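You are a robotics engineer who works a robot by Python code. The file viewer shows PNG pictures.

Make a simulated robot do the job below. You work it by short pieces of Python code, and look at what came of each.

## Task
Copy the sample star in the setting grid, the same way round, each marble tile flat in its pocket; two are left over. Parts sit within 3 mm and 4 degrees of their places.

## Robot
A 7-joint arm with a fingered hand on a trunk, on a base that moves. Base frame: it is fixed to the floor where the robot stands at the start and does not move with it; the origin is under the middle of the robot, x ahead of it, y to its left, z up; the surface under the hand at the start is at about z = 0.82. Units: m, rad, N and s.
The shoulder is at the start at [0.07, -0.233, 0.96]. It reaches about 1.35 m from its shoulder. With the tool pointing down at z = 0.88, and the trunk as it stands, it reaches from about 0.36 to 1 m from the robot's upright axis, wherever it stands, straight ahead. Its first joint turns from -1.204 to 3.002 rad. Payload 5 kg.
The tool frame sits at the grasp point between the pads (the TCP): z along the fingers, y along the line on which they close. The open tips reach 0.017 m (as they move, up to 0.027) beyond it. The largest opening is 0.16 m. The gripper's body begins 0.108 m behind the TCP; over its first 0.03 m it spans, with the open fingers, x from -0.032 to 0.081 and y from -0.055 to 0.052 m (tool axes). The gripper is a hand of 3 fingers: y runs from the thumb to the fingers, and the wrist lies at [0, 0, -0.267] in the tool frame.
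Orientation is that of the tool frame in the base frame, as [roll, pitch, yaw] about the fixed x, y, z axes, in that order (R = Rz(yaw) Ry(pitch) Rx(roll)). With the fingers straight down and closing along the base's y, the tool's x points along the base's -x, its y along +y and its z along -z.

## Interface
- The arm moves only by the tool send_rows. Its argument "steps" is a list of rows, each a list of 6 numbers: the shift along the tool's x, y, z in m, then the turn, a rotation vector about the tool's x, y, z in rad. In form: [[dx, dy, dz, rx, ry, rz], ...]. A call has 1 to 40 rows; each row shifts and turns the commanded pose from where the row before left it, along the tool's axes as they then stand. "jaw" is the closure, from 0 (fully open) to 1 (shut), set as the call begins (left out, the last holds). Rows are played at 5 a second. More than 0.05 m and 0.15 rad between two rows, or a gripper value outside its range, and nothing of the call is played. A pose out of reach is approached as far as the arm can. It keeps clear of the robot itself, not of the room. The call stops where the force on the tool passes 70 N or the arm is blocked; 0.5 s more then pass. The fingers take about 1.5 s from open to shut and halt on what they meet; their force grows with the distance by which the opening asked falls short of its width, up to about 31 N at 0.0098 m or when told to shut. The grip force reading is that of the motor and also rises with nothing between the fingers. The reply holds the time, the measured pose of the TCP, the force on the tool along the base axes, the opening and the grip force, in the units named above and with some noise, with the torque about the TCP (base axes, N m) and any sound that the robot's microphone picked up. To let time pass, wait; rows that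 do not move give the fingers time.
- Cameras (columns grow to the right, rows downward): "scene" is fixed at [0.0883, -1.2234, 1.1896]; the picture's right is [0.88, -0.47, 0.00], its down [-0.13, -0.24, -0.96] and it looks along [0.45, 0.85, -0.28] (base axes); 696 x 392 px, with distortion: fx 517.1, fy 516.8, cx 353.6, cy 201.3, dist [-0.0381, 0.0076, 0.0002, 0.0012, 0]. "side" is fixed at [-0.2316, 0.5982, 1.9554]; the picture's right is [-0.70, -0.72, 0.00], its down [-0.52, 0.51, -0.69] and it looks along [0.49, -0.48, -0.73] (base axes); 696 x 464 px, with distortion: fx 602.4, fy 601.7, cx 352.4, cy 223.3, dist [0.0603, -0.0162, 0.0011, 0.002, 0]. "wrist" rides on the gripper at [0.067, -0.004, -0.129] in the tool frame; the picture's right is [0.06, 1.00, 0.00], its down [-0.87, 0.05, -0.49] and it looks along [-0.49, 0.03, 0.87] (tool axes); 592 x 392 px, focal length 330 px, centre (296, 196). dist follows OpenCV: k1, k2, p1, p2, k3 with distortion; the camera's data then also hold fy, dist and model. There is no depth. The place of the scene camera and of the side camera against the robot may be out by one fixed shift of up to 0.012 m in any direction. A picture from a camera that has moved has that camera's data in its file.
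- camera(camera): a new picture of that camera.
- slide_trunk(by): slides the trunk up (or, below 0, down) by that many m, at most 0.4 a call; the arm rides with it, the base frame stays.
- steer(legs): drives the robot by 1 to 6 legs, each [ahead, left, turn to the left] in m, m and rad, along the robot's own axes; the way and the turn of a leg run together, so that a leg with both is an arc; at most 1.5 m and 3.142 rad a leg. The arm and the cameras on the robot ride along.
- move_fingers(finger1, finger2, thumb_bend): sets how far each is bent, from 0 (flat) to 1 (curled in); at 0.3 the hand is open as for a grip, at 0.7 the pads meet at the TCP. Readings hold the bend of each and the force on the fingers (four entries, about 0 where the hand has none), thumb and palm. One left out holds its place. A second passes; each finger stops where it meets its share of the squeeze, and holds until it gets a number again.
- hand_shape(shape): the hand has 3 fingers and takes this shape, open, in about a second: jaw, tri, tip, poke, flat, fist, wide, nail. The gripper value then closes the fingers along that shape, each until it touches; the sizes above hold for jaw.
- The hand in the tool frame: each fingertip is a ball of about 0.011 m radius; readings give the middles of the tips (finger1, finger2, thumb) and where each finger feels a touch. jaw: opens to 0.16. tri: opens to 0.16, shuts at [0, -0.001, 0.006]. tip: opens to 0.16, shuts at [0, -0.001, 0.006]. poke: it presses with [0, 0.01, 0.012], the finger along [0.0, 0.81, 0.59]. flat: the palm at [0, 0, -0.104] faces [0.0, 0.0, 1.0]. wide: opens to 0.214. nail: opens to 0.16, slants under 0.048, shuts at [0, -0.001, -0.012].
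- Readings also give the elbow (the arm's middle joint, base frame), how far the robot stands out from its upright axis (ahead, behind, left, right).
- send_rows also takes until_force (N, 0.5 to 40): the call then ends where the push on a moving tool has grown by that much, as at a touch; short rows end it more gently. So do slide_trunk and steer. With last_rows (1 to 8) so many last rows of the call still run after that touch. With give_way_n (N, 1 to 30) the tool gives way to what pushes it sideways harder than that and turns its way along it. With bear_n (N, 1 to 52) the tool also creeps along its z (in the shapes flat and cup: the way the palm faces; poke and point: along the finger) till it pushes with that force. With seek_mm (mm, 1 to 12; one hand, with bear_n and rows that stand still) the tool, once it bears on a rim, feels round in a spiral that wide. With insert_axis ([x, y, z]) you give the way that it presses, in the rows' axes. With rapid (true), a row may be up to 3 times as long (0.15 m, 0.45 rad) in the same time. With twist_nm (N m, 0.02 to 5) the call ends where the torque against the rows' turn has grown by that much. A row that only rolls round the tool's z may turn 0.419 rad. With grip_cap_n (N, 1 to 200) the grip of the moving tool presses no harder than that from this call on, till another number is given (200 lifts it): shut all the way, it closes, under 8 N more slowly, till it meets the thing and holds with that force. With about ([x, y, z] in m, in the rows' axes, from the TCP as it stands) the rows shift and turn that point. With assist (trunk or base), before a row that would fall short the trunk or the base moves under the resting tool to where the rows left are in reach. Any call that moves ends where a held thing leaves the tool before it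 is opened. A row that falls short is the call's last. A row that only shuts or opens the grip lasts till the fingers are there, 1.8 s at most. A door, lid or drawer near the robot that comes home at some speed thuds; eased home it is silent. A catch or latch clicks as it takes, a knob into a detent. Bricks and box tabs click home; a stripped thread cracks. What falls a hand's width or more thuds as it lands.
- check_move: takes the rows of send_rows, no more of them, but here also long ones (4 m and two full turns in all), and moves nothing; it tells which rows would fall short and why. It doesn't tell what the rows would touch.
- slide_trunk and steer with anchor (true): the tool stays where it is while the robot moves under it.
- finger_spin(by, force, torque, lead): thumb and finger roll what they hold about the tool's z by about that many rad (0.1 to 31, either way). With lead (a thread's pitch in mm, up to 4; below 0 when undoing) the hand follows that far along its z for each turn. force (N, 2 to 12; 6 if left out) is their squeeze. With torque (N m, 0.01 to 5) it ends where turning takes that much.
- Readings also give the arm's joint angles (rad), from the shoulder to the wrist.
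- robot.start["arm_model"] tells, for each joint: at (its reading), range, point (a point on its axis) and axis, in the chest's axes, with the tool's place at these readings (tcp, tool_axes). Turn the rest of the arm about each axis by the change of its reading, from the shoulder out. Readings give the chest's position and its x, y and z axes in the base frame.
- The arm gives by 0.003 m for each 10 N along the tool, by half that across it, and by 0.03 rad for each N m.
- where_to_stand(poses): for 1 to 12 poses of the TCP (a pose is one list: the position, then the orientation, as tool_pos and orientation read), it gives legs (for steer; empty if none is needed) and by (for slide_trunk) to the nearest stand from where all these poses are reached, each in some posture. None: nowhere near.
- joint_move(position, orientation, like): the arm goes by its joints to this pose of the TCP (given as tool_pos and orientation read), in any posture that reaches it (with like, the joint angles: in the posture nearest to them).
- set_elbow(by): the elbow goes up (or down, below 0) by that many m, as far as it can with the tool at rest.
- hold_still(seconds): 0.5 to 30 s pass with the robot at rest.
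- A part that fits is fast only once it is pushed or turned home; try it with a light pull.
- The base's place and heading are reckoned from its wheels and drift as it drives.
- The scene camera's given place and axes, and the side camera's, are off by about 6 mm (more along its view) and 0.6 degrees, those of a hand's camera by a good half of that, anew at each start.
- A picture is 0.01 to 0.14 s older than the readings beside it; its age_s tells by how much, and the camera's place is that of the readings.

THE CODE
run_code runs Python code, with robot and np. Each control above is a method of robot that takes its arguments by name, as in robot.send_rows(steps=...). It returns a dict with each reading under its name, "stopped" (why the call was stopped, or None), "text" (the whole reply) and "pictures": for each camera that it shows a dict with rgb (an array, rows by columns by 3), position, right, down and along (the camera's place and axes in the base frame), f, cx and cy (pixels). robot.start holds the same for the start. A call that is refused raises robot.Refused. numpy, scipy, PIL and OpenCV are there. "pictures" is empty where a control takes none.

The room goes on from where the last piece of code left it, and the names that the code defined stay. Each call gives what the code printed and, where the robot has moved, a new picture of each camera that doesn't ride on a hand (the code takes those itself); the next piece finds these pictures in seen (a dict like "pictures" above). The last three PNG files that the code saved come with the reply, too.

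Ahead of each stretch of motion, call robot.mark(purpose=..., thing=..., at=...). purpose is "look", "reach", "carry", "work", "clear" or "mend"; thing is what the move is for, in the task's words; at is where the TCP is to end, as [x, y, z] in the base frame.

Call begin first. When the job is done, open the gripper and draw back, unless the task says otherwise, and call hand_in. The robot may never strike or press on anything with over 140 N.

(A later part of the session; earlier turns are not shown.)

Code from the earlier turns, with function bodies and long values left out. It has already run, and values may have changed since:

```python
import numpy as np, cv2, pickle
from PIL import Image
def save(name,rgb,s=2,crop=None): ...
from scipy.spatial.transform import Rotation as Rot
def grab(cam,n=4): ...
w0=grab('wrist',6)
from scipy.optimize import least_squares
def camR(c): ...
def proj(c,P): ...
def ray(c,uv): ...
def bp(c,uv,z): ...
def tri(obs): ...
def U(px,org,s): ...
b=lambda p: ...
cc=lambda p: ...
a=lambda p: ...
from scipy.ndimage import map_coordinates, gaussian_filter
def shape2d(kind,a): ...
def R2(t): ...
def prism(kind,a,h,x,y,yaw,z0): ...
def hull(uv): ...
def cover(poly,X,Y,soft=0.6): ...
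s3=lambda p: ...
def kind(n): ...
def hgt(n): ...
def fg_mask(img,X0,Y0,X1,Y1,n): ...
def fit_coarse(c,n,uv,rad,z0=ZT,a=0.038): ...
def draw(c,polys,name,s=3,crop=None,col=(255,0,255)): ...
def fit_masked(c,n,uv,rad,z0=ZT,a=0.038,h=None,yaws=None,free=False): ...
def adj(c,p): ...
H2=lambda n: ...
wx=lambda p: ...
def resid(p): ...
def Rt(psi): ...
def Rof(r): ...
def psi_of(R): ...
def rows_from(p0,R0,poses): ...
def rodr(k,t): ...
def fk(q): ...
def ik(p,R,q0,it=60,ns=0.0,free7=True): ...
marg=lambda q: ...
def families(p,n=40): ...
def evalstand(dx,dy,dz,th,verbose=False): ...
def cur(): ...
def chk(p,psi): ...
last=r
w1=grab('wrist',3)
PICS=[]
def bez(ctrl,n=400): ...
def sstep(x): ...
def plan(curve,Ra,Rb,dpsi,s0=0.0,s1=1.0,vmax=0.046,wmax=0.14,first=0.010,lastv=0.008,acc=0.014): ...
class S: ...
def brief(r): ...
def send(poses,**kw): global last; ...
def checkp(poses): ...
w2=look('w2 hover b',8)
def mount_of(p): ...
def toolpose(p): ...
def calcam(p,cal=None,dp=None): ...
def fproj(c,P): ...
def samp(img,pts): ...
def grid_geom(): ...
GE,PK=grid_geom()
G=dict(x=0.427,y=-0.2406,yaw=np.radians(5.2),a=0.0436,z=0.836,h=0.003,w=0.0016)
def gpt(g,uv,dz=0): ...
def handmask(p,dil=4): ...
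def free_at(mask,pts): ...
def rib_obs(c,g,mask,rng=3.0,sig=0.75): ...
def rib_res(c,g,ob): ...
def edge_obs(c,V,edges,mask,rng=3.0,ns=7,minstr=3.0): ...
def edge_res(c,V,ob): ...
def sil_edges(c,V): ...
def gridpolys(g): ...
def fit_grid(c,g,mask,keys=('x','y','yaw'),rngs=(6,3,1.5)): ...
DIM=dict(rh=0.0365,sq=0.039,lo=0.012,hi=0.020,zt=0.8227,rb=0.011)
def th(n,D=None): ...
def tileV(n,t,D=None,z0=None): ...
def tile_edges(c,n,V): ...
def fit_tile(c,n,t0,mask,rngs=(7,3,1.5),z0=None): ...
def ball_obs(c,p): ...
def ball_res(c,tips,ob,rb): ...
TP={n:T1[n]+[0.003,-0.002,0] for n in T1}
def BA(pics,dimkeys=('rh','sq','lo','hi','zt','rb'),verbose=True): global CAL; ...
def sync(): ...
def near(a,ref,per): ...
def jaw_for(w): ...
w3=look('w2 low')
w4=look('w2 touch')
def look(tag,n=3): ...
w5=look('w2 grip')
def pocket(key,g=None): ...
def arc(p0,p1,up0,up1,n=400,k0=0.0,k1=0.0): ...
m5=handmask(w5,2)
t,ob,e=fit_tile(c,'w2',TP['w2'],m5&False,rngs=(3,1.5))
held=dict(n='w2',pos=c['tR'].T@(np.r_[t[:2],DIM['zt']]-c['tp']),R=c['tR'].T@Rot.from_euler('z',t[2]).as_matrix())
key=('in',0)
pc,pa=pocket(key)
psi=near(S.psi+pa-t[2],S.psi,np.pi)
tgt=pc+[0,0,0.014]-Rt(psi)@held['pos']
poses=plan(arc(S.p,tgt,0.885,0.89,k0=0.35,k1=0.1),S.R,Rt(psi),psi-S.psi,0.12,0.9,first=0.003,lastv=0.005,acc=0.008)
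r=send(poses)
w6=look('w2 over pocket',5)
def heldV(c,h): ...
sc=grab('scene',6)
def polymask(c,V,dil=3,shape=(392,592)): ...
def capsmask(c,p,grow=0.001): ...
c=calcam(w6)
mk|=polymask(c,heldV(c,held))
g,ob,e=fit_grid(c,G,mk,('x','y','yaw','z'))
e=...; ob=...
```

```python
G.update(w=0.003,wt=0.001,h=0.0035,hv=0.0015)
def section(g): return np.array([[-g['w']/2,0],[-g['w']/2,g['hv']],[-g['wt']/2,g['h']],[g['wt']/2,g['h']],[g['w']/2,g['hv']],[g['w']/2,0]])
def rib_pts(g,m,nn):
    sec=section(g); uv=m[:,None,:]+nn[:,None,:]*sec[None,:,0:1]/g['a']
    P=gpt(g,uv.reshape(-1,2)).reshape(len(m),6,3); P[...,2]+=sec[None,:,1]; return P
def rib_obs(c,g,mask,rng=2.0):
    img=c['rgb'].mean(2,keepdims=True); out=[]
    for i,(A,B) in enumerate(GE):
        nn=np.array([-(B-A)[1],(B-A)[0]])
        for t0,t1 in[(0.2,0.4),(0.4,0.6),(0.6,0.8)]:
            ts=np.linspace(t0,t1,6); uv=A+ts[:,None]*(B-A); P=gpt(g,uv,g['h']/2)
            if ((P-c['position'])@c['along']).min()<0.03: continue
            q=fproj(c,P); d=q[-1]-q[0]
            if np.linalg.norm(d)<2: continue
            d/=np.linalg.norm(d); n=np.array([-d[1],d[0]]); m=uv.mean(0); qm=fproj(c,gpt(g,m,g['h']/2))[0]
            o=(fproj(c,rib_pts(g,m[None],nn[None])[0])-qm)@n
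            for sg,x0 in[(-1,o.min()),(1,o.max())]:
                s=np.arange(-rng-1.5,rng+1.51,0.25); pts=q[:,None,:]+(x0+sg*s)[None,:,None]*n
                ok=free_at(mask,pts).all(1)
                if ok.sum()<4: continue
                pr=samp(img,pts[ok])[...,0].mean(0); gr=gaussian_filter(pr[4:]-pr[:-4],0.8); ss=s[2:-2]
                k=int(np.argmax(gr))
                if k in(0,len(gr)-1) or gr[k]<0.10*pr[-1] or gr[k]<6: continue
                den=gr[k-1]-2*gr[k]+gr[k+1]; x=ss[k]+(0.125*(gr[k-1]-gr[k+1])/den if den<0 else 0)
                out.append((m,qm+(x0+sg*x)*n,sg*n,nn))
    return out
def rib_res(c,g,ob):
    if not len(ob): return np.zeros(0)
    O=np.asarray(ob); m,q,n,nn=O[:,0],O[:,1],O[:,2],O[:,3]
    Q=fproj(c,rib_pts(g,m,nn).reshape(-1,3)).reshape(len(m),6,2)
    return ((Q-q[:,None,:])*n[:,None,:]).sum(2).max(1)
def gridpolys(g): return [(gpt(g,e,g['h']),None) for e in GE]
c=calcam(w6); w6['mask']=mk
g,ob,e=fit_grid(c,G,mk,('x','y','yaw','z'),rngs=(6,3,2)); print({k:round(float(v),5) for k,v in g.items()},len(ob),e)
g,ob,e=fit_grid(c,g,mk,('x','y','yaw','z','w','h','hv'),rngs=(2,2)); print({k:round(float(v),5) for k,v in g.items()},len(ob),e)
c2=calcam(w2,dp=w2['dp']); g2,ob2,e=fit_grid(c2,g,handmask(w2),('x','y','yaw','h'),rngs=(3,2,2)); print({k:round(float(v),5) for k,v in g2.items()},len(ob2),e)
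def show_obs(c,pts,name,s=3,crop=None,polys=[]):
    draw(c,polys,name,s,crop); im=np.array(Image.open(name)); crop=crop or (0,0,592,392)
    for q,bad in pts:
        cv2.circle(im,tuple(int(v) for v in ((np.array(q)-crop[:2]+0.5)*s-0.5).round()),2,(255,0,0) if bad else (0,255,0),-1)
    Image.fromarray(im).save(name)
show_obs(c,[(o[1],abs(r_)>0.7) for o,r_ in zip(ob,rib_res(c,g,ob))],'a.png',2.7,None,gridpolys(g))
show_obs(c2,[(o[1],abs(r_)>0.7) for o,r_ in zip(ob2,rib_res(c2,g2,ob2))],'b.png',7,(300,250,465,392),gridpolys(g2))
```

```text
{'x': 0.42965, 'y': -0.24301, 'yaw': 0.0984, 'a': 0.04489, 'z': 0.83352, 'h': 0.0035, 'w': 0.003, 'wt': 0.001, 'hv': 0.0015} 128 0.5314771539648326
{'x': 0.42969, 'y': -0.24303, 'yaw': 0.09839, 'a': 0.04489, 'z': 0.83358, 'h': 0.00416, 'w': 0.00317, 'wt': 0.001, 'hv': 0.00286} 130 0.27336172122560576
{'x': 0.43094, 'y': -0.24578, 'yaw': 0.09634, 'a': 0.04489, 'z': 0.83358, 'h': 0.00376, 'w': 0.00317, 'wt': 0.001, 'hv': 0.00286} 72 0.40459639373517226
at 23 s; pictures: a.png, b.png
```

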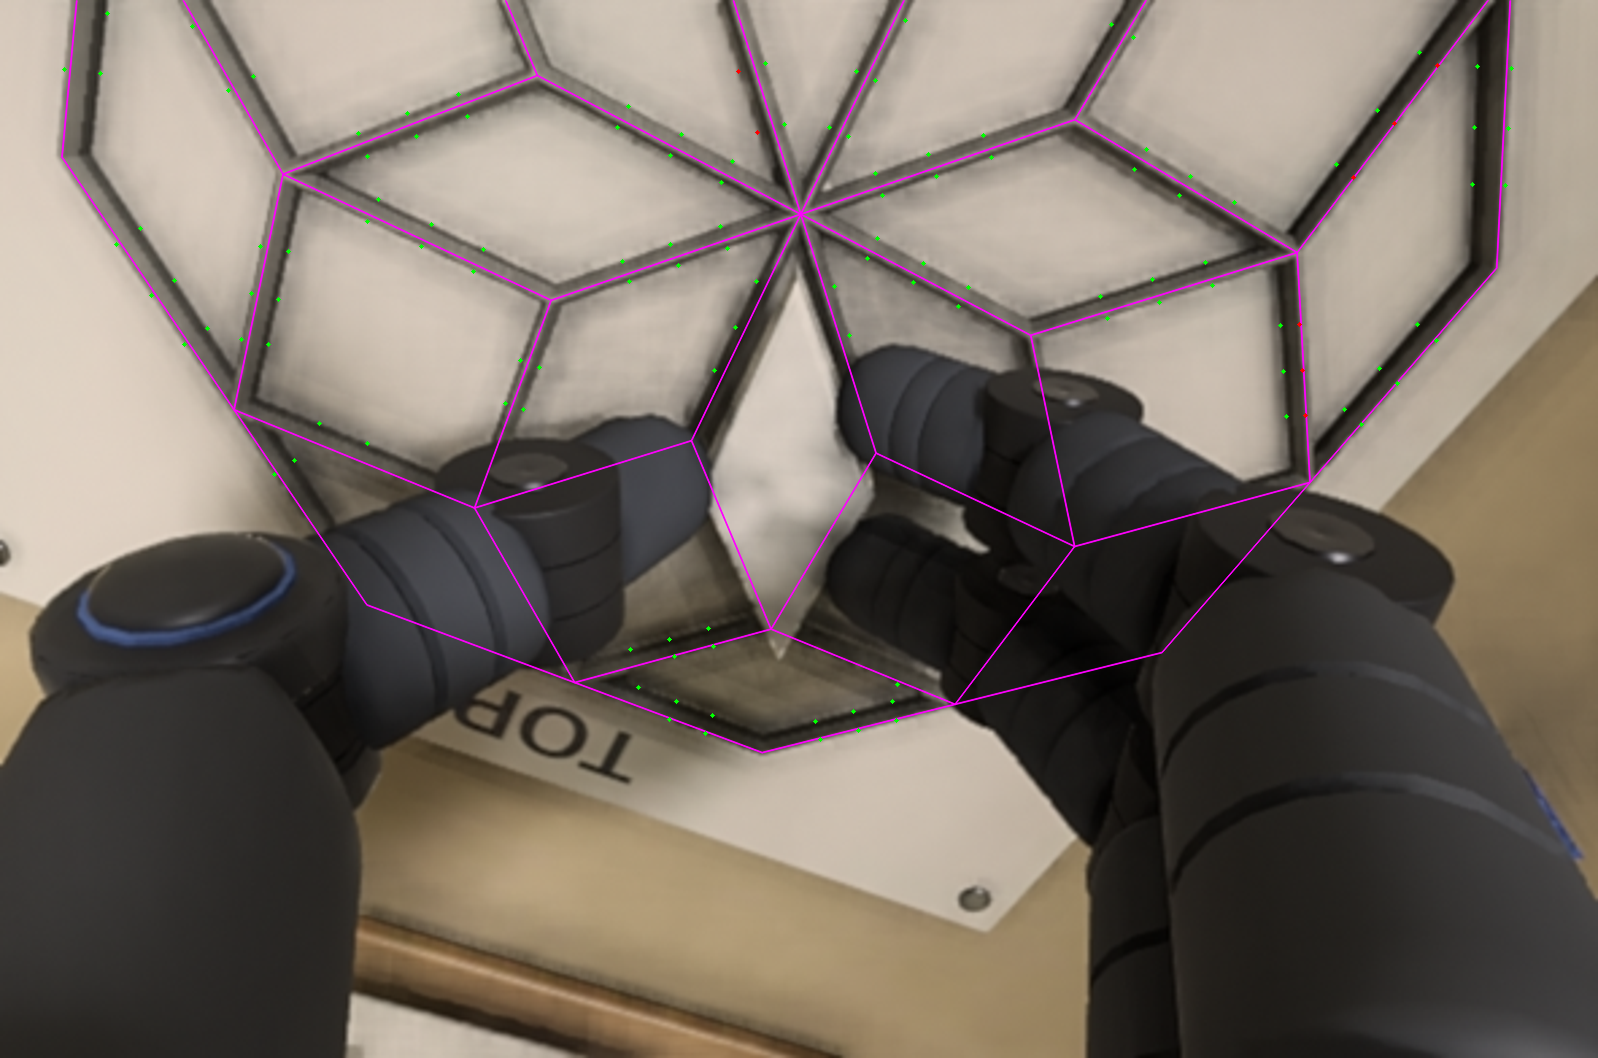

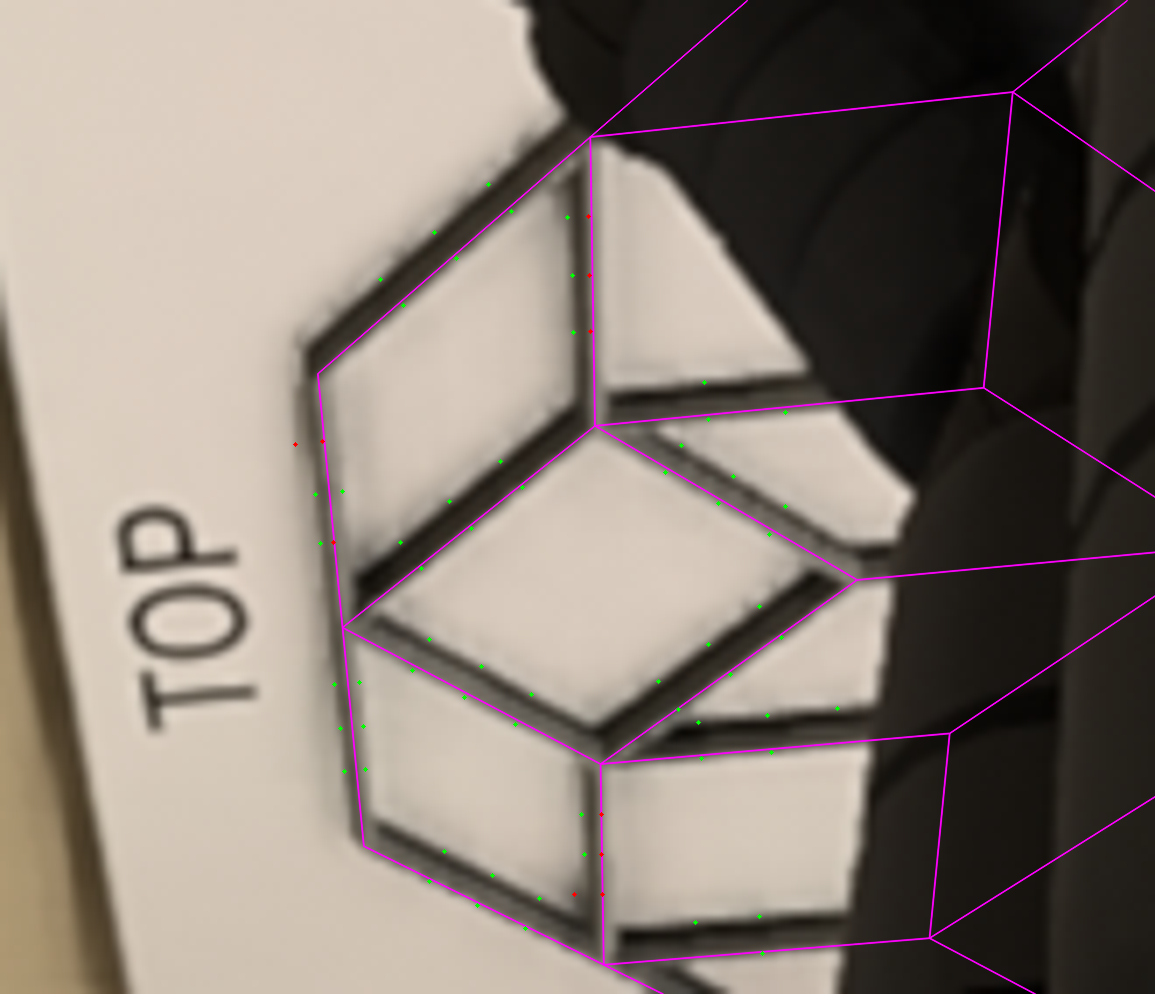

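```python
G.update(w=0.0031,wt=0.0008,h=0.004,hv=0.0028)
w3['mask']=capsmask(calcam(w3),w3,0.0005); w4['mask']=capsmask(calcam(w4),w4,0.0005)
def refresh(p,rng=2.0):
    c=calcam(p,dp=p.get('dp')); m=p.get('mask')
    if m is None: m=handmask(p)
    for n in p.get('tob',{}):
        if n=='w2' and p is w1: continue
        V=tileV(n,TP[n]); p['tob'][n]=edge_obs(c,V,tile_edges(c,n,V),m if (n[0]!='k' or 'mask' in p) else m&False,rng)
    if 'rob' in p and p is not w0: p['rob']=np.array(rib_obs(c,p.get('g0',G),m,rng))
w4['tob']={'w2':[]}; w6['rob']=[]; w6['g0']=g; w2['g0']=g2; w1['g0']=fit_grid(calcam(w1,dp=w1['dp']),G,handmask(w1),rngs=(3,2))[0]
w6['bob']=[]
BP=[w0,w1,w2,w3,w4,w6]
for it in range(2):
    for p in BP: refresh(p); p.pop('g0',None)
    BA(BP)
print(TP['w2'])
def fit_held(c,h,mask,rngs=(3,1.5),sig=(0.003,0.003,0.0003,0.006,0.006,0.05)):
    V0=prism(kind(h['n']),DIM[kind(h['n'])],th(h['n']),0,0,0,0); ctr=np.array([0,0,th(h['n'])])
    def mk(x):
        R=h['R']@Rot.from_rotvec(x[3:]).as_matrix(); return dict(h,R=R,pos=h['pos']+x[:3]+h['R']@ctr-R@ctr)
    x=np.zeros(6)
    for rg in rngs:
        V=heldV(c,mk(x)); ob=edge_obs(c,V,tile_edges(c,h['n'],V),mask,rg,ns=11,minstr=2.5)
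        s=least_squares(lambda x:np.r_[edge_res(c,heldV(c,mk(x)),ob)/0.4,x/sig],x,x_scale=0.001,loss='soft_l1'); x=s.x
    rr=edge_res(c,heldV(c,mk(x)),ob)
    return mk(x),x,ob,rr
c5=calcam(w5); m5=capsmask(c5,w5,0.0); t,ob,e=fit_tile(c5,'w2',TP['w2'],m5,rngs=(3,1.5)); print(t,len(ob),e)
held=dict(n='w2',pos=c5['tR'].T@(np.r_[t[:2],DIM['zt']]-c5['tp']),R=c5['tR'].T@Rot.from_euler('z',t[2]).as_matrix())
h5,x5,ob5,rr5=fit_held(c5,held,m5); print('at grip',x5*1000,len(ob5),rr5.std())
c=calcam(w6,dp=w6['dp']); h6,x6,ob6,rr6=fit_held(c,held,capsmask(c,w6,0.0)); print('now',x6*1000,len(ob6),rr6.std(),h6['pos'])
show_obs(c,[(o[3],abs(r_)>0.7) for o,r_ in zip(ob6,rr6)],'a.png',7,(220,60,380,260),[(heldV(c,h6),None)])
show_obs(c5,[(o[3],abs(r_)>0.7) for o,r_ in zip(ob5,rr5)],'b.png',7,(220,60,380,260),[(heldV(c5,h5),None)])
```

```text
CAL [-0.59  2.99  4.75  0.8   1.7  -4.03] +- [0.39 0.3  0.77 0.98 0.97 1.73]
{'x': 0.43037, 'y': -0.24341, 'yaw': 0.09675, 'a': 0.04498, 'z': 0.83233, 'h': 0.004, 'w': 0.0031, 'wt': 0.0008, 'hv': 0.0028} [0.41 0.4  1.82 0.06 0.79]
{'rh': 0.03777, 'sq': 0.04, 'lo': 0.01153, 'hi': 0.01949, 'zt': 0.81946, 'rb': 0.01132} [0.15 2.   0.6  0.44 0.96 0.29]
rms 0.68 dp mm [('start', [-0.3, 0.0, -0.1]), ('start2', [0.2, 0.2, 0.3]), ('w2 hover b', [-0.2, 0.1, 0.4]), ('w2 low', [0.1, 0.1, -0.0]), ('w2 touch', [-0.1, 0.1, 0.0]), ('w2 over pocket', [0.4, -0.6, -0.6])]
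CAL [-0.63  3.    4.79  0.75  1.76 -3.74] +- [0.39 0.3  0.77 0.98 0.97 1.73]
{'x': 0.43037, 'y': -0.24338, 'yaw': 0.09645, 'a': 0.04498, 'z': 0.83235, 'h': 0.004, 'w': 0.0031, 'wt': 0.0008, 'hv': 0.0028} [0.41 0.4  1.81 0.06 0.79]
{'rh': 0.03781, 'sq': 0.04, 'lo': 0.01154, 'hi': 0.01942, 'zt': 0.81949, 'rb': 0.01133} [0.15 2.   0.6  0.44 0.96 0.29]
rms 0.65 dp mm [('start', [-0.3, 0.0, -0.1]), ('start2', [0.2, 0.2, 0.3]), ('w2 hover b', [-0.3, 0.1, 0.4]), ('w2 low', [0.3, 0.3, -0.2]), ('w2 touch', [-0.1, -0.0, 0.1]), ('w2 over pocket', [0.4, -0.6, -0.5])]
[ 0.5833 -0.4178  1.0689]
[ 0.5836 -0.4183  1.0715] 20 0.6258631580328865
at grip [-0.1556 -0.024   0.2126 -1.1644  7.1367  1.8518] 31 0.5266455401439495
now [ 1.1409  0.6166 -2.0217 -4.6299 -7.5135  2.2076] 33 0.44682045448112967 [0.0004 0.0017 0.0172]
at 23 s; pictures: a.png, b.png
```

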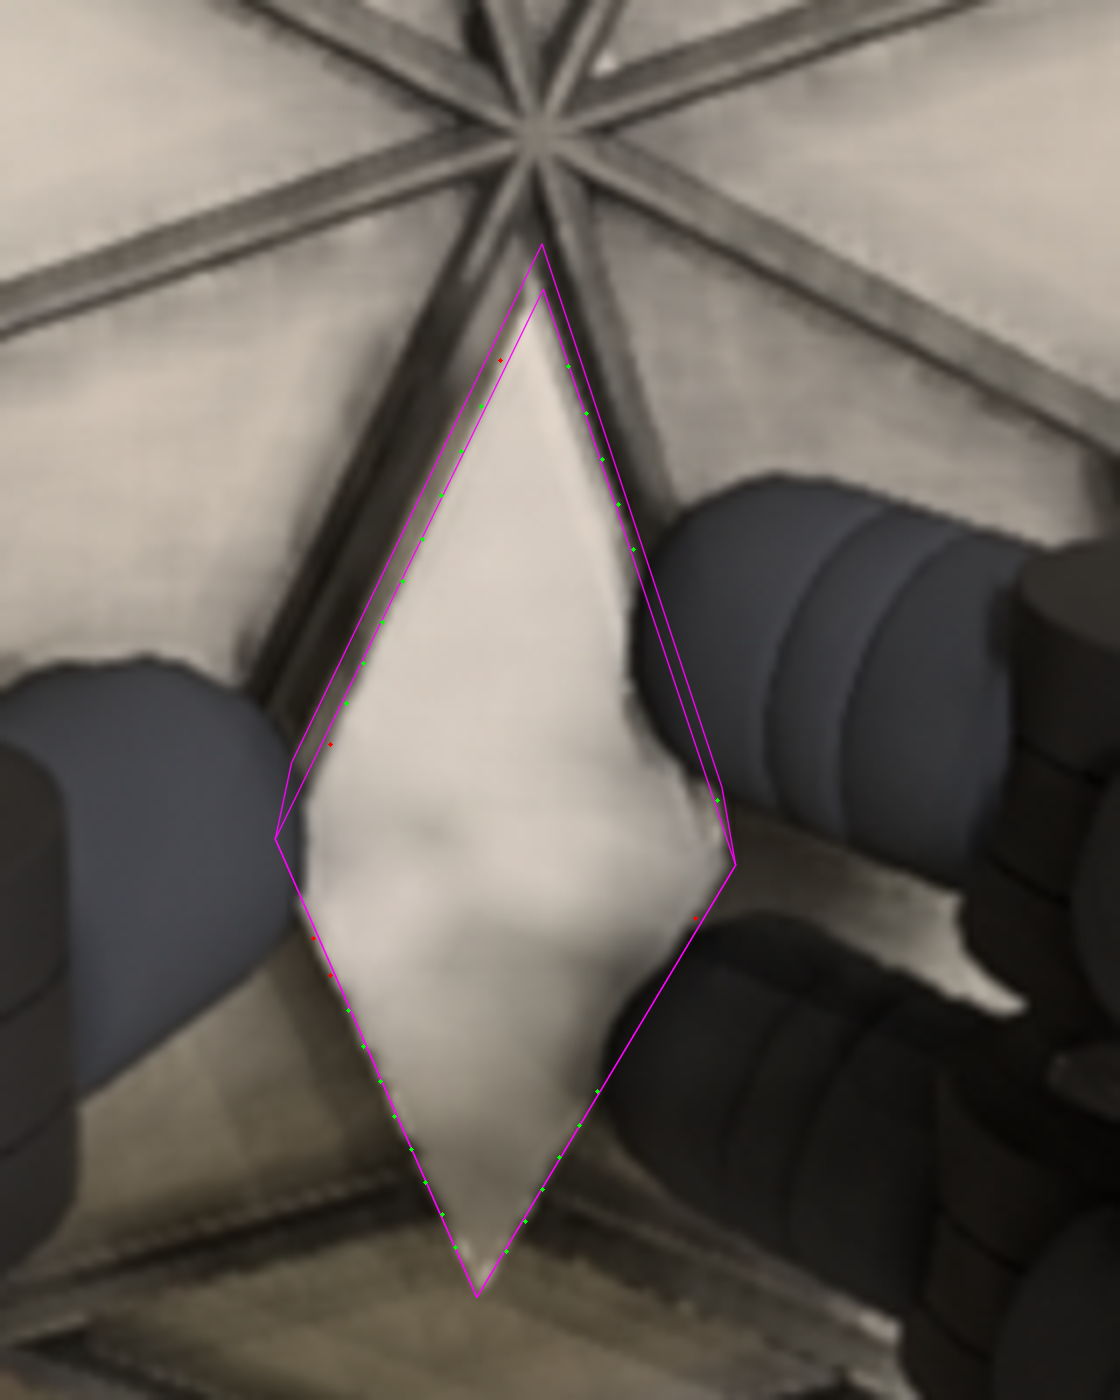

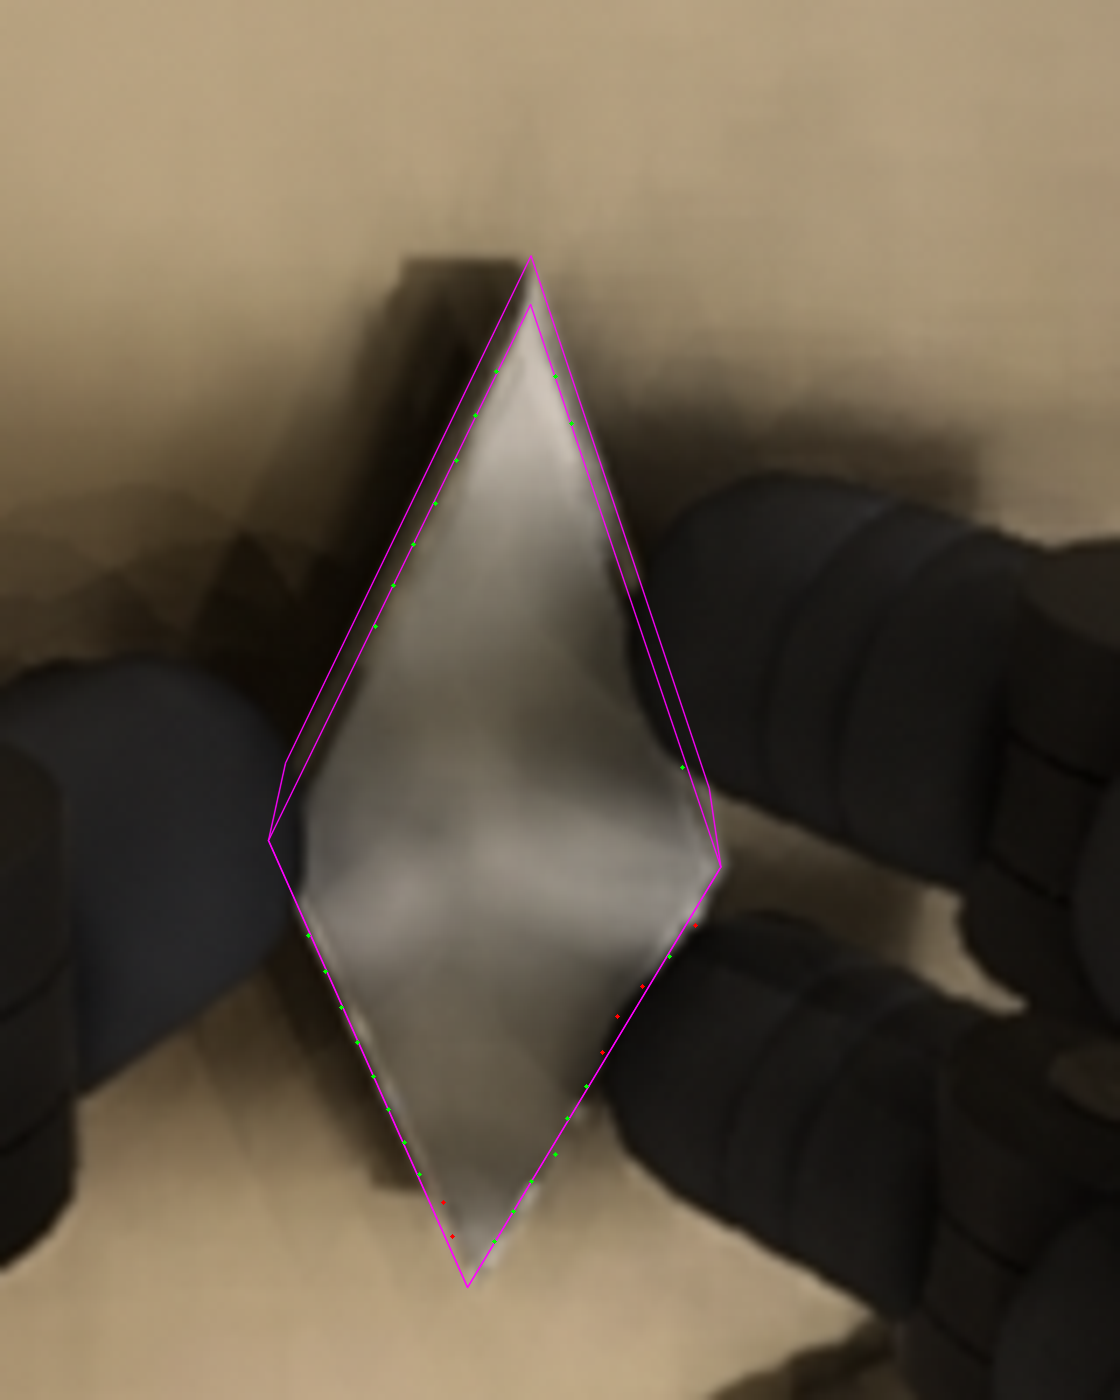

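```python
def rb_(r): return np.sign(r)*np.sqrt(2*np.log1p(r*r/2))
def fit_held(c,h,mask,rngs=(3,1.5),sig=(0.003,0.003,0.00005,0.001,0.001,0.05)):
    ctr=np.array([0,0,th(h['n'])])
    def mk(x):
        R=h['R']@Rot.from_rotvec(x[3:]).as_matrix(); return dict(h,R=R,pos=h['pos']+x[:3]+h['R']@ctr-R@ctr)
    x=np.zeros(6)
    for rg in rngs:
        V=heldV(c,mk(x)); ob=edge_obs(c,V,tile_edges(c,h['n'],V),mask,rg,ns=11,minstr=2.5)
        s=least_squares(lambda x:np.r_[rb_(edge_res(c,heldV(c,mk(x)),ob)/(0.6 if rg<2 else 1.5)),x/sig],x,x_scale=0.001); x=s.x
    rr=edge_res(c,heldV(c,mk(x)),ob)
    return mk(x),x,ob,rr
PLACED={}
def placed_mask(c):
    m=np.zeros((392,592),bool)
    for key,n in PLACED.items():
        pc,pa=pocket(key); m|=polymask(c,tileV(n,[pc[0],pc[1],pa],z0=G['z']),3)
    return m
def grid_here(p,extra=None):
    c=calcam(p); mk=capsmask(c,p)|handmask(p,2)|placed_mask(c)
    if extra is not None: mk|=extra
    p['mask']=mk; g=dict(G); keys=('x','y','yaw','z'); x0=np.array([G[k] for k in keys]); x=x0.copy()
    for rg in(4,2.5,2):
        ob=np.array(rib_obs(c,g,mk,rg))
        s=least_squares(lambda x:np.r_[rb_(rib_res(c,{**g,**dict(zip(keys,x))},ob)/(0.4 if rg<3 else 1.2)),(x-x0)/[0.001,0.001,0.002,0.0005]],x,x_scale=0.001); x=s.x; g.update(zip(keys,x))
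    p['rob']=ob; rr=rib_res(c,g,ob)
    print('  grid here: d mm/mrad',((x-x0)*1000).round(2),'n',len(ob),'med',np.median(np.abs(rr)).round(2) if len(ob) else None)
    return g
def offset(c,h,key,g):
    pc,pa=pocket(key,g); P=c['tp']+c['tR']@h['pos']; Rw=c['tR']@h['R']; yaw=np.arctan2(Rw[1,0],Rw[0,0])
    da=near(pa-yaw,0,np.pi if kind(h['n'])=='rh' else np.pi/2)
    e=(pc-P); el=R2(-pa)@e[:2]
    print(f"  to go: xy {(e[:2]*1000).round(2)} (pocket axes {(el*1000).round(2)}) height {-e[2]*1000:.1f} turn {np.degrees(da):.2f} tilt {np.degrees(Rw[:2,2]).round(2)}")
    return pc,yaw+da,e,da
def pose_for(h,pc,yaw,dz):
    R=Rot.from_euler('z',yaw).as_matrix()@h['R'].T; return pc+[0,0,dz]-R@h['pos'],R
def interp(p0,R0,p1,R1,fr_xy,fr_z):
    rv=Rot.from_matrix(R1@R0.T).as_rotvec()
    return [(np.r_[p0[:2]+a*(p1[:2]-p0[:2]),p0[2]+b*(p1[2]-p0[2])],Rot.from_rotvec(a*rv).as_matrix()@R0) for a,b in zip(fr_xy,fr_z)]
c=calcam(w6); h6,x6,ob6,rr6=fit_held(c,held,capsmask(c,w6,0.0005)); print(x6*1000,h6['pos'])
h5,x5,_,_=fit_held(c5,held,capsmask(c5,w5,0.0005)); print(x5*1000)
held=h6
g=grid_here(w6,polymask(c,heldV(c,held)))
pc,yaw,e,da=offset(c,held,key,g)
sync(); p1,R1=pose_for(held,pc,yaw,0.0065)
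r=send(interp(S.p,S.R,p1,R1,[0.5,0.9,1,1],[0.25,0.6,0.88,1]))
w7=look('w2 over ribs',4); c=calcam(w7); print(toolpose(w7)[0])
h7,x7,ob7,rr7=fit_held(c,held,capsmask(c,w7,0.0005)); print(x7*1000)
g=grid_here(w7,polymask(c,heldV(c,held))); pc,yaw,e,da=offset(c,h7,key,g)
draw(c,[(heldV(c,h7),None)]+gridpolys(g),'a.png',5,(160,20,440,290))
```

```text
[-0.3488  0.431  -0.008  -0.0353 -0.1436 11.0216] [-0.001   0.0016  0.0193]
[ 0.0976  0.0465 -0.0001 -0.024   0.0486 -0.081 ]
  grid here: d mm/mrad [-0.35  0.57  0.45  0.53] n 131 med 0.14
  to go: xy [ 1.22 -0.29] (pocket axes [ 0.94 -0.83]) height 13.3 turn -1.06 tilt [ 0.4  -0.07]
t24.2 pos [ 0.4675 -0.2266  0.8589] psi 27.31 tilt [ 0.02 -0.03] F [-0.8, -0.6, -0.5] w 0.0184 gf 6.7 q [ 1.46  0.9  -2.04  2.02 -1.09 -0.3   0.59] stop None
   cmd-meas mm [-1.   1.5 -0.3] deg [-0.07 -0.12  0.18] tips [[0.0158, 0.02, 0.0064], [-0.015, 0.0212, 0.006], [0.0001, -0.0206, 0.0053]]
[ 0.4686 -0.2255  0.8597]
[-0.232  -0.1071 -0.0029 -0.0182 -0.0749  5.4619]
  grid here: d mm/mrad [ 0.55  0.57 -1.51  1.19] n 123 med 0.2
  to go: xy [-1.46  0.31] (pocket axes [-1.15  0.96]) height 6.9 turn -0.16 tilt [0.04 0.07]
at 24 s; pictures: scene, side, a.png
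```

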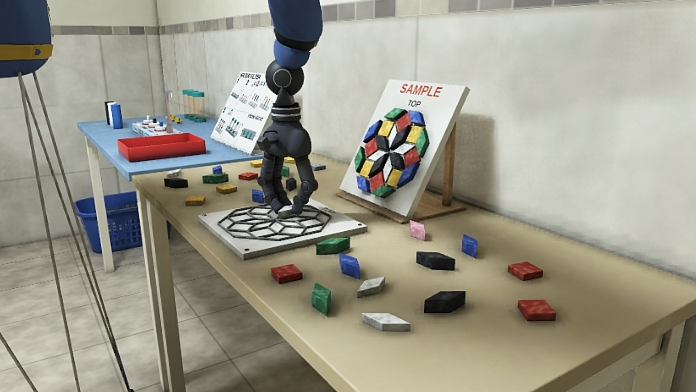

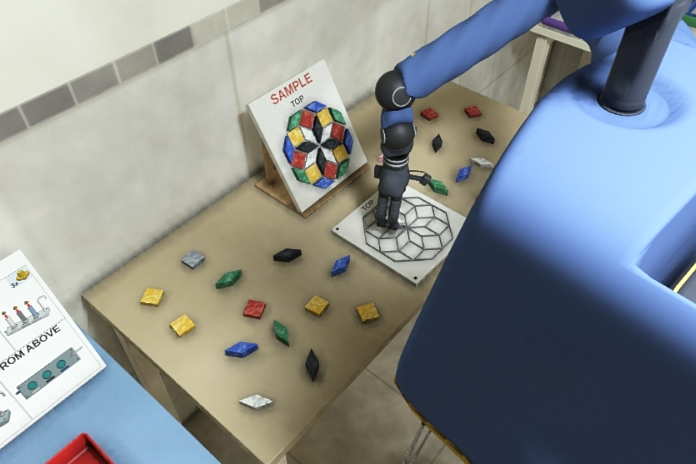

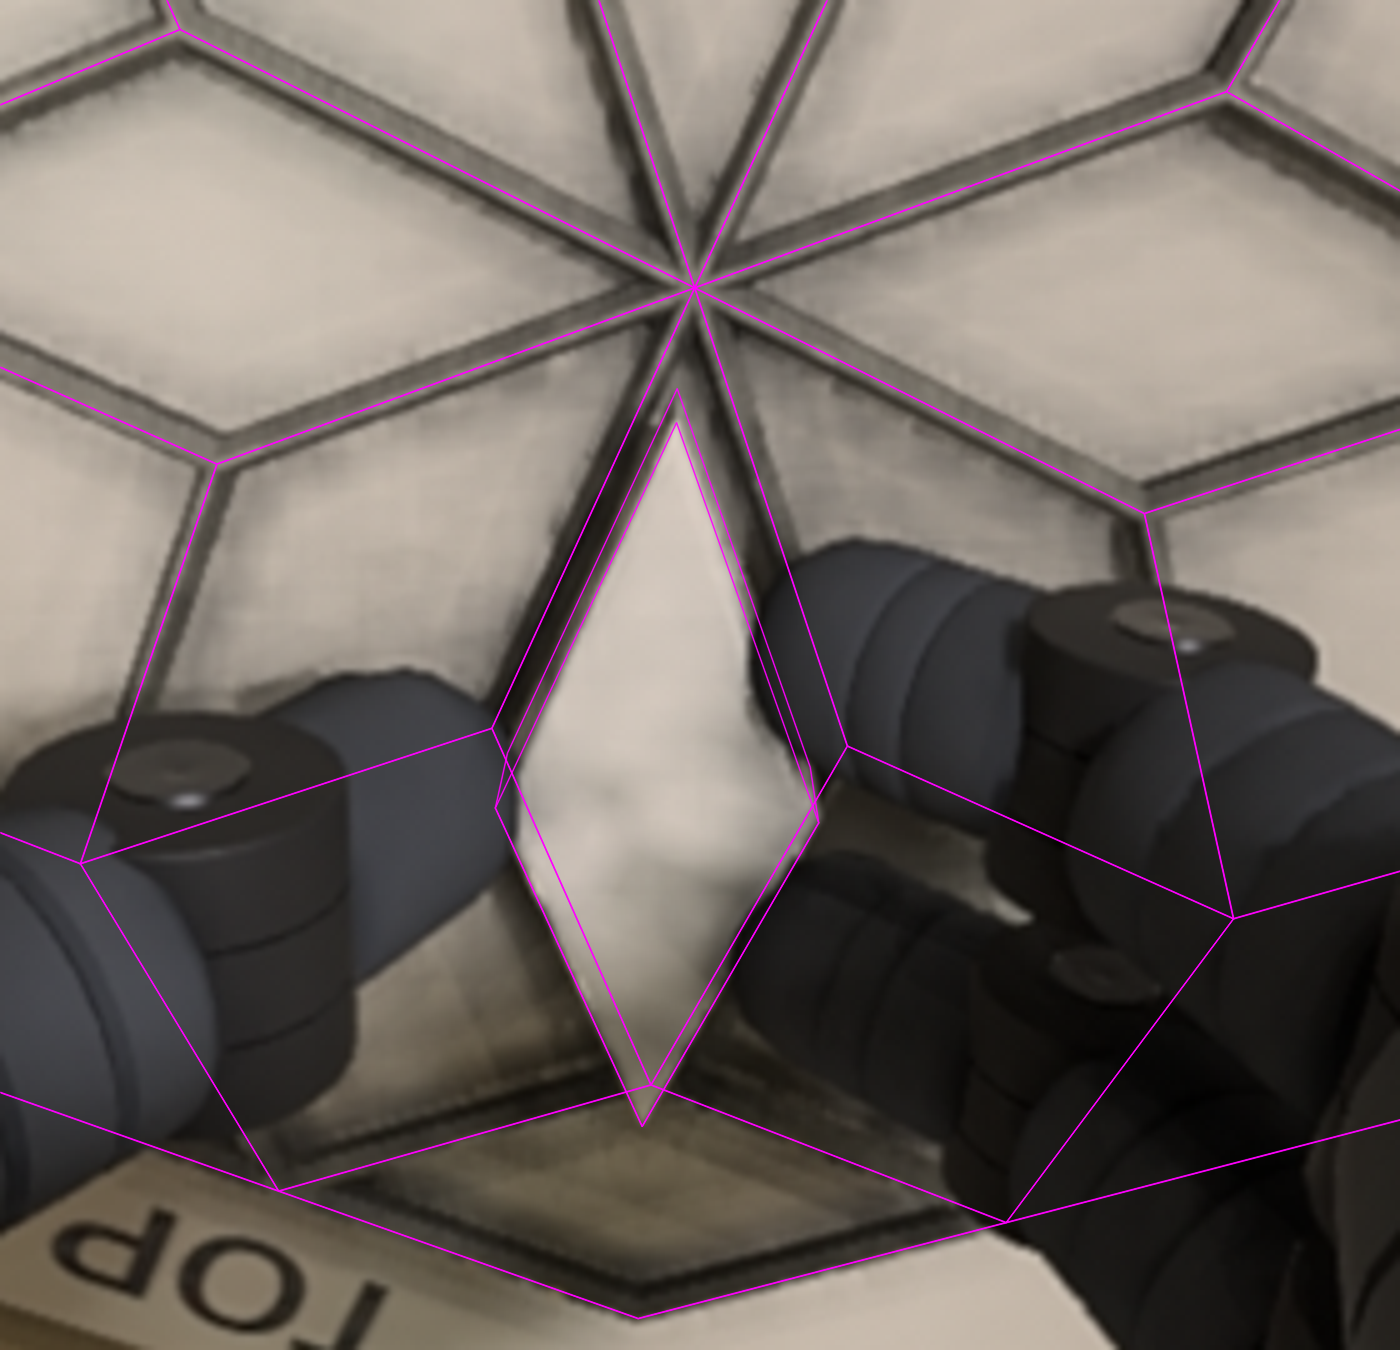

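```python
sync(); held=h7
p1,R1=pose_for(held,pc,yaw,0.0)
print(S.p,p1)
n=7
r=send(interp(S.p,S.R,p1,R1,[0.7]+[1]*(n-1),np.linspace(0,1,n+1)[1:]),until_force=1.8); print(r.get('finger forces'),r.get('touch'))
w8=look('w2 down',4); c=calcam(w8); print(toolpose(w8)[0])
h8,x8,ob8,rr8=fit_held(c,held,capsmask(c,w8,0.0005)); print(x8*1000)
g=grid_here(w8,polymask(c,heldV(c,held))); pc,yaw,e,da=offset(c,h8,key,g)
draw(c,[(heldV(c,h8),None)]+gridpolys(g),'a.png',5,(160,20,440,290))
sc=grab('scene',6); save('b.png',(np.clip(sc['rgb']/255,0,1)**0.55*255),16,(245,185,325,240))
```

```text
[ 0.4686 -0.2255  0.8597] [ 0.4671 -0.2252  0.8528]
t25.3 pos [ 0.4669 -0.2245  0.8585] psi 27.31 tilt [ 0.07 -0.  ] F [0.2, -0.5, -0.9] w 0.0188 gf 7.3 q [ 1.45  0.9  -2.04  2.02 -1.09 -0.31  0.59] stop stopped in row 3: the force on the tool changed by as much as was asked; the commanded pose now lies on the row's line, as far along as the tool got
   cmd-meas mm [ 0.2 -0.7 -5.7] deg [-0.1  -0.06 -0.25] tips [[0.0158, 0.02, 0.0064], [-0.015, 0.0212, 0.006], [0.0001, -0.0206, 0.0053]]
[3.7, 3.9, 0.0, 0.0, 7.2, 0.0] [[0.0122, 0.012, 0.006], [-0.0117, 0.0133, 0.0067], [-0.0018, -0.0118, 0.0065]]
[ 0.4668 -0.2249  0.8561]
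[ 0.105   0.0822 -0.0077 -0.0304 -0.1334 -1.2002]
  grid here: d mm/mrad [-0.52  0.94  0.29 -0.95] n 125 med 0.19
  to go: xy [-0.56  0.12] (pocket axes [-0.43  0.37]) height 5.4 turn -0.13 tilt [0.11 0.08]
at 25 s; pictures: scene, side, a.png, b.png
```

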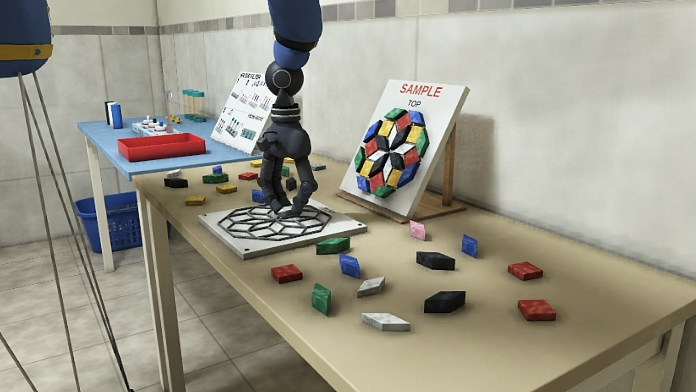

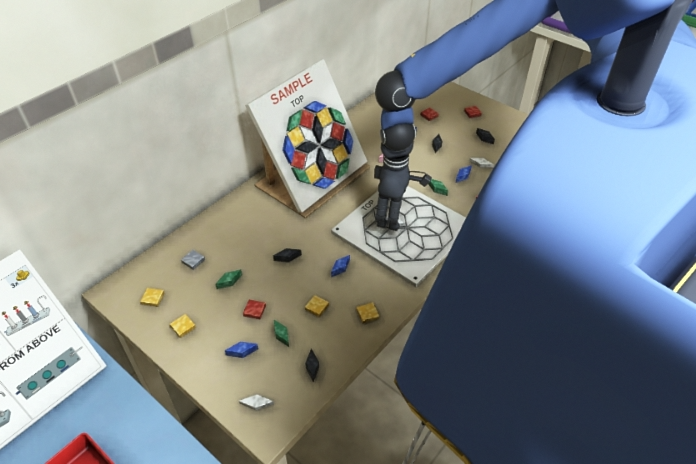

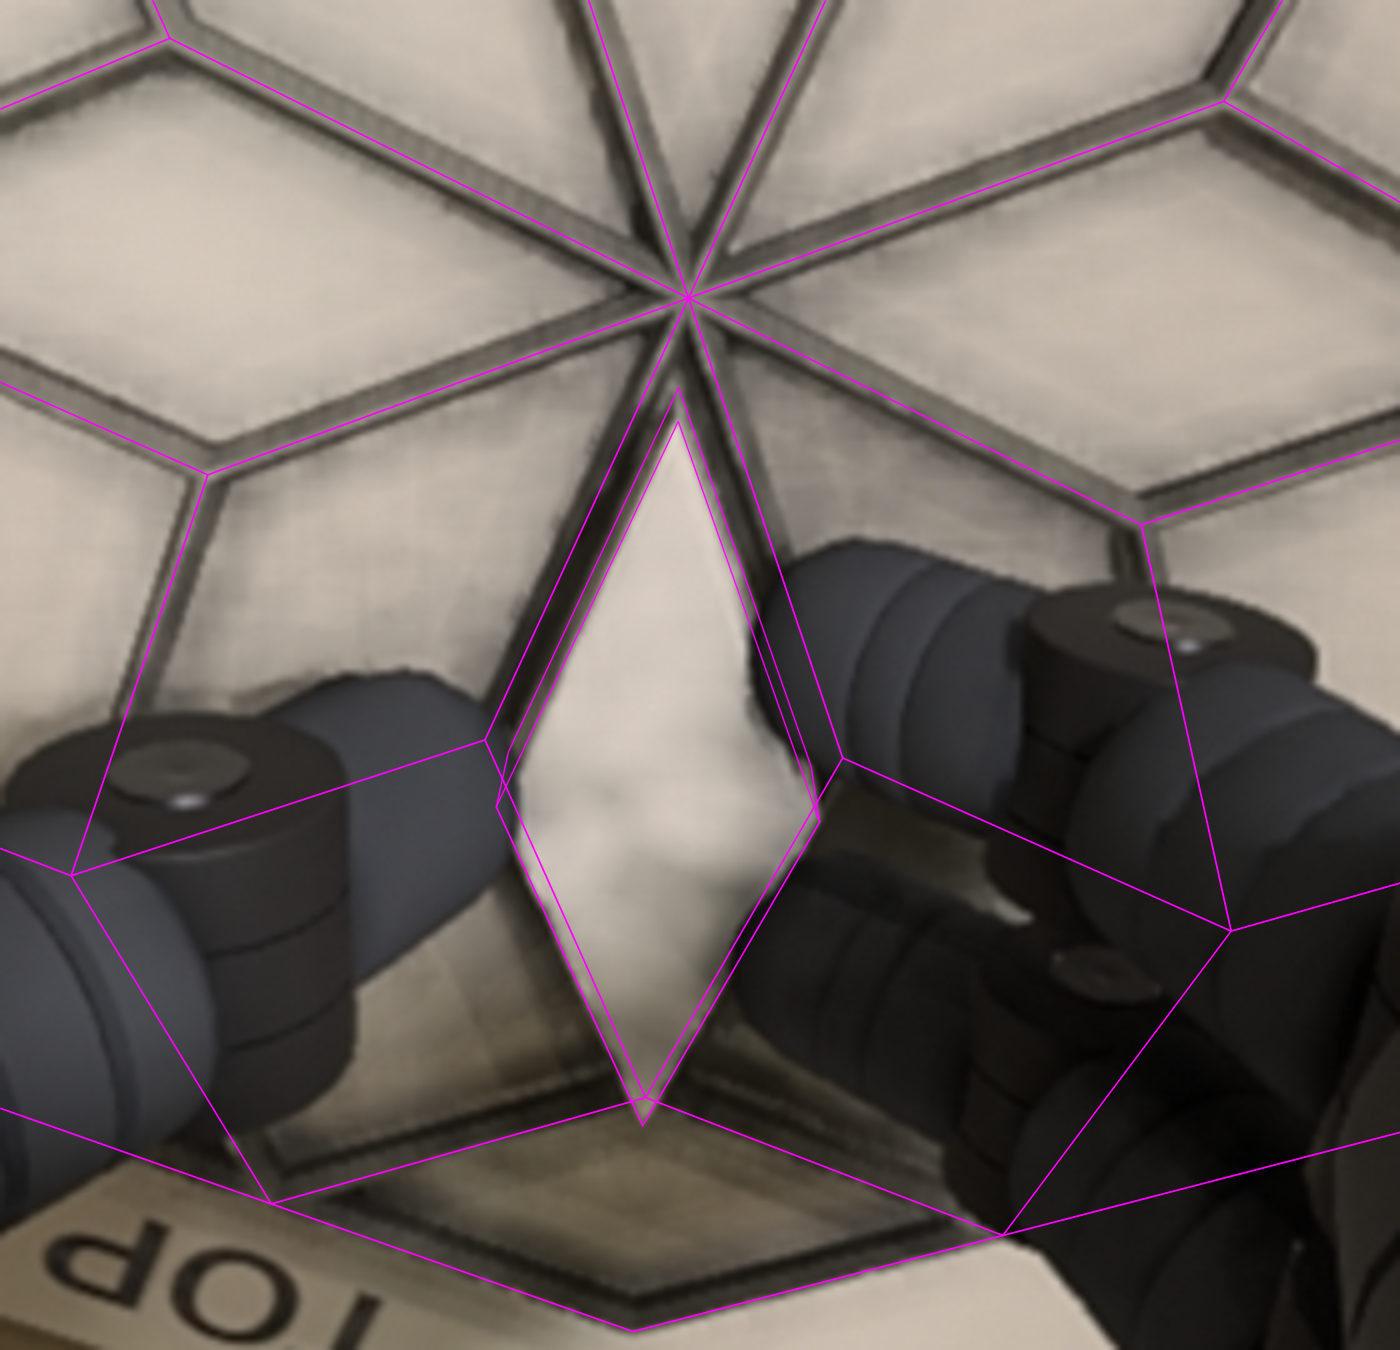

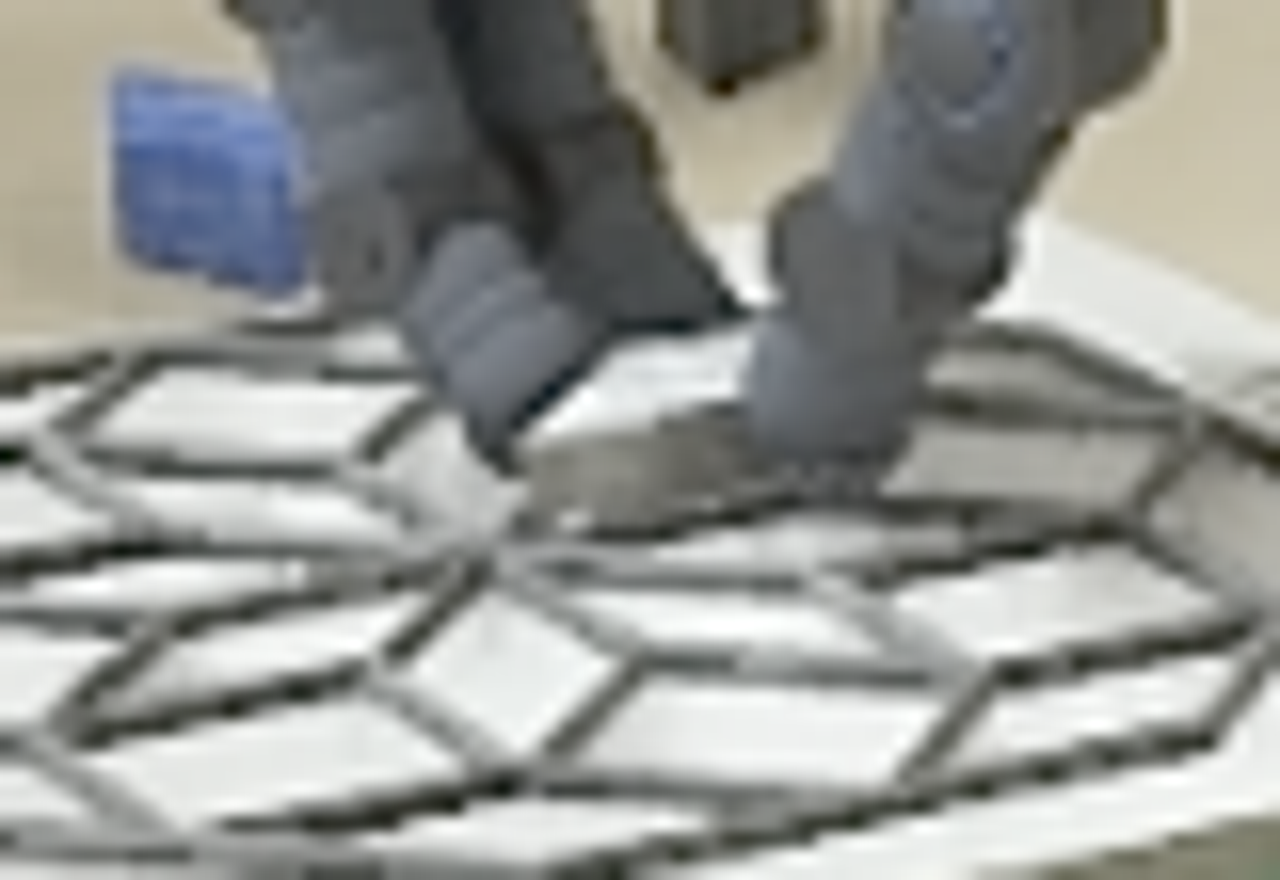

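```python
sync(); held=h8
p1,R1=pose_for(held,pc,yaw,-0.0005)
n=7
r=send(interp(S.p,S.R,p1,R1,[0.7]+[1]*(n-1),np.linspace(0,1,n+1)[1:]),until_force=3.5); print(r.get('finger forces'),r.get('touch'),r.get('wrist_torque'))
w9=look('w2 down2',4); c=calcam(w9); print(toolpose(w9)[0])
h9,x9,ob9,rr9=fit_held(c,held,capsmask(c,w9,0.0005)); print(x9*1000)
g=grid_here(w9,polymask(c,heldV(c,held))); pc,yaw,e,da=offset(c,h9,key,g)
draw(c,[(heldV(c,h9),None)]+gridpolys(g),'a.png',5,(160,20,440,290))
sc=grab('scene',6); save('b.png',(np.clip(sc['rgb']/255,0,1)**0.55*255),16,(245,185,325,240))
```

```text
t26.4 pos [ 0.4648 -0.2253  0.8577] psi 26.91 tilt [0.4 0.1] F [0.6, 0.3, 0.7] w 0.019 gf 7.2 q [ 1.45  0.9  -2.03  2.02 -1.09 -0.31  0.59] stop stopped in row 3: the force on the tool changed by as much as was asked; the commanded pose now lies on the row's line, as far along as the tool got
   cmd-meas mm [ 1.4  0.5 -7.6] deg [-0.2   0.28  0.33] tips [[0.0158, 0.02, 0.0064], [-0.015, 0.0212, 0.006], [0.0001, -0.0206, 0.0053]]
[3.6, 3.9, 0.0, 0.0, 8.1, 0.0] [[0.012, 0.0123, 0.0072], [-0.0118, 0.0127, 0.0067], [-0.0022, -0.0118, 0.0081]] [-0.03, -0.01, 0.01]
[ 0.4647 -0.2252  0.8564]
[ 0.1045  0.0064 -0.0091 -0.0217 -0.1629 -0.6004]
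  grid here: d mm/mrad [-1.43  0.07 -0.12 -0.44] n 129 med 0.19
  to go: xy [ 0.57 -0.52] (pocket axes [ 0.26 -0.72]) height 5.3 turn 0.27 tilt [-0.18 -0.19]
at 26 s; pictures: scene, side, a.png, b.png
```

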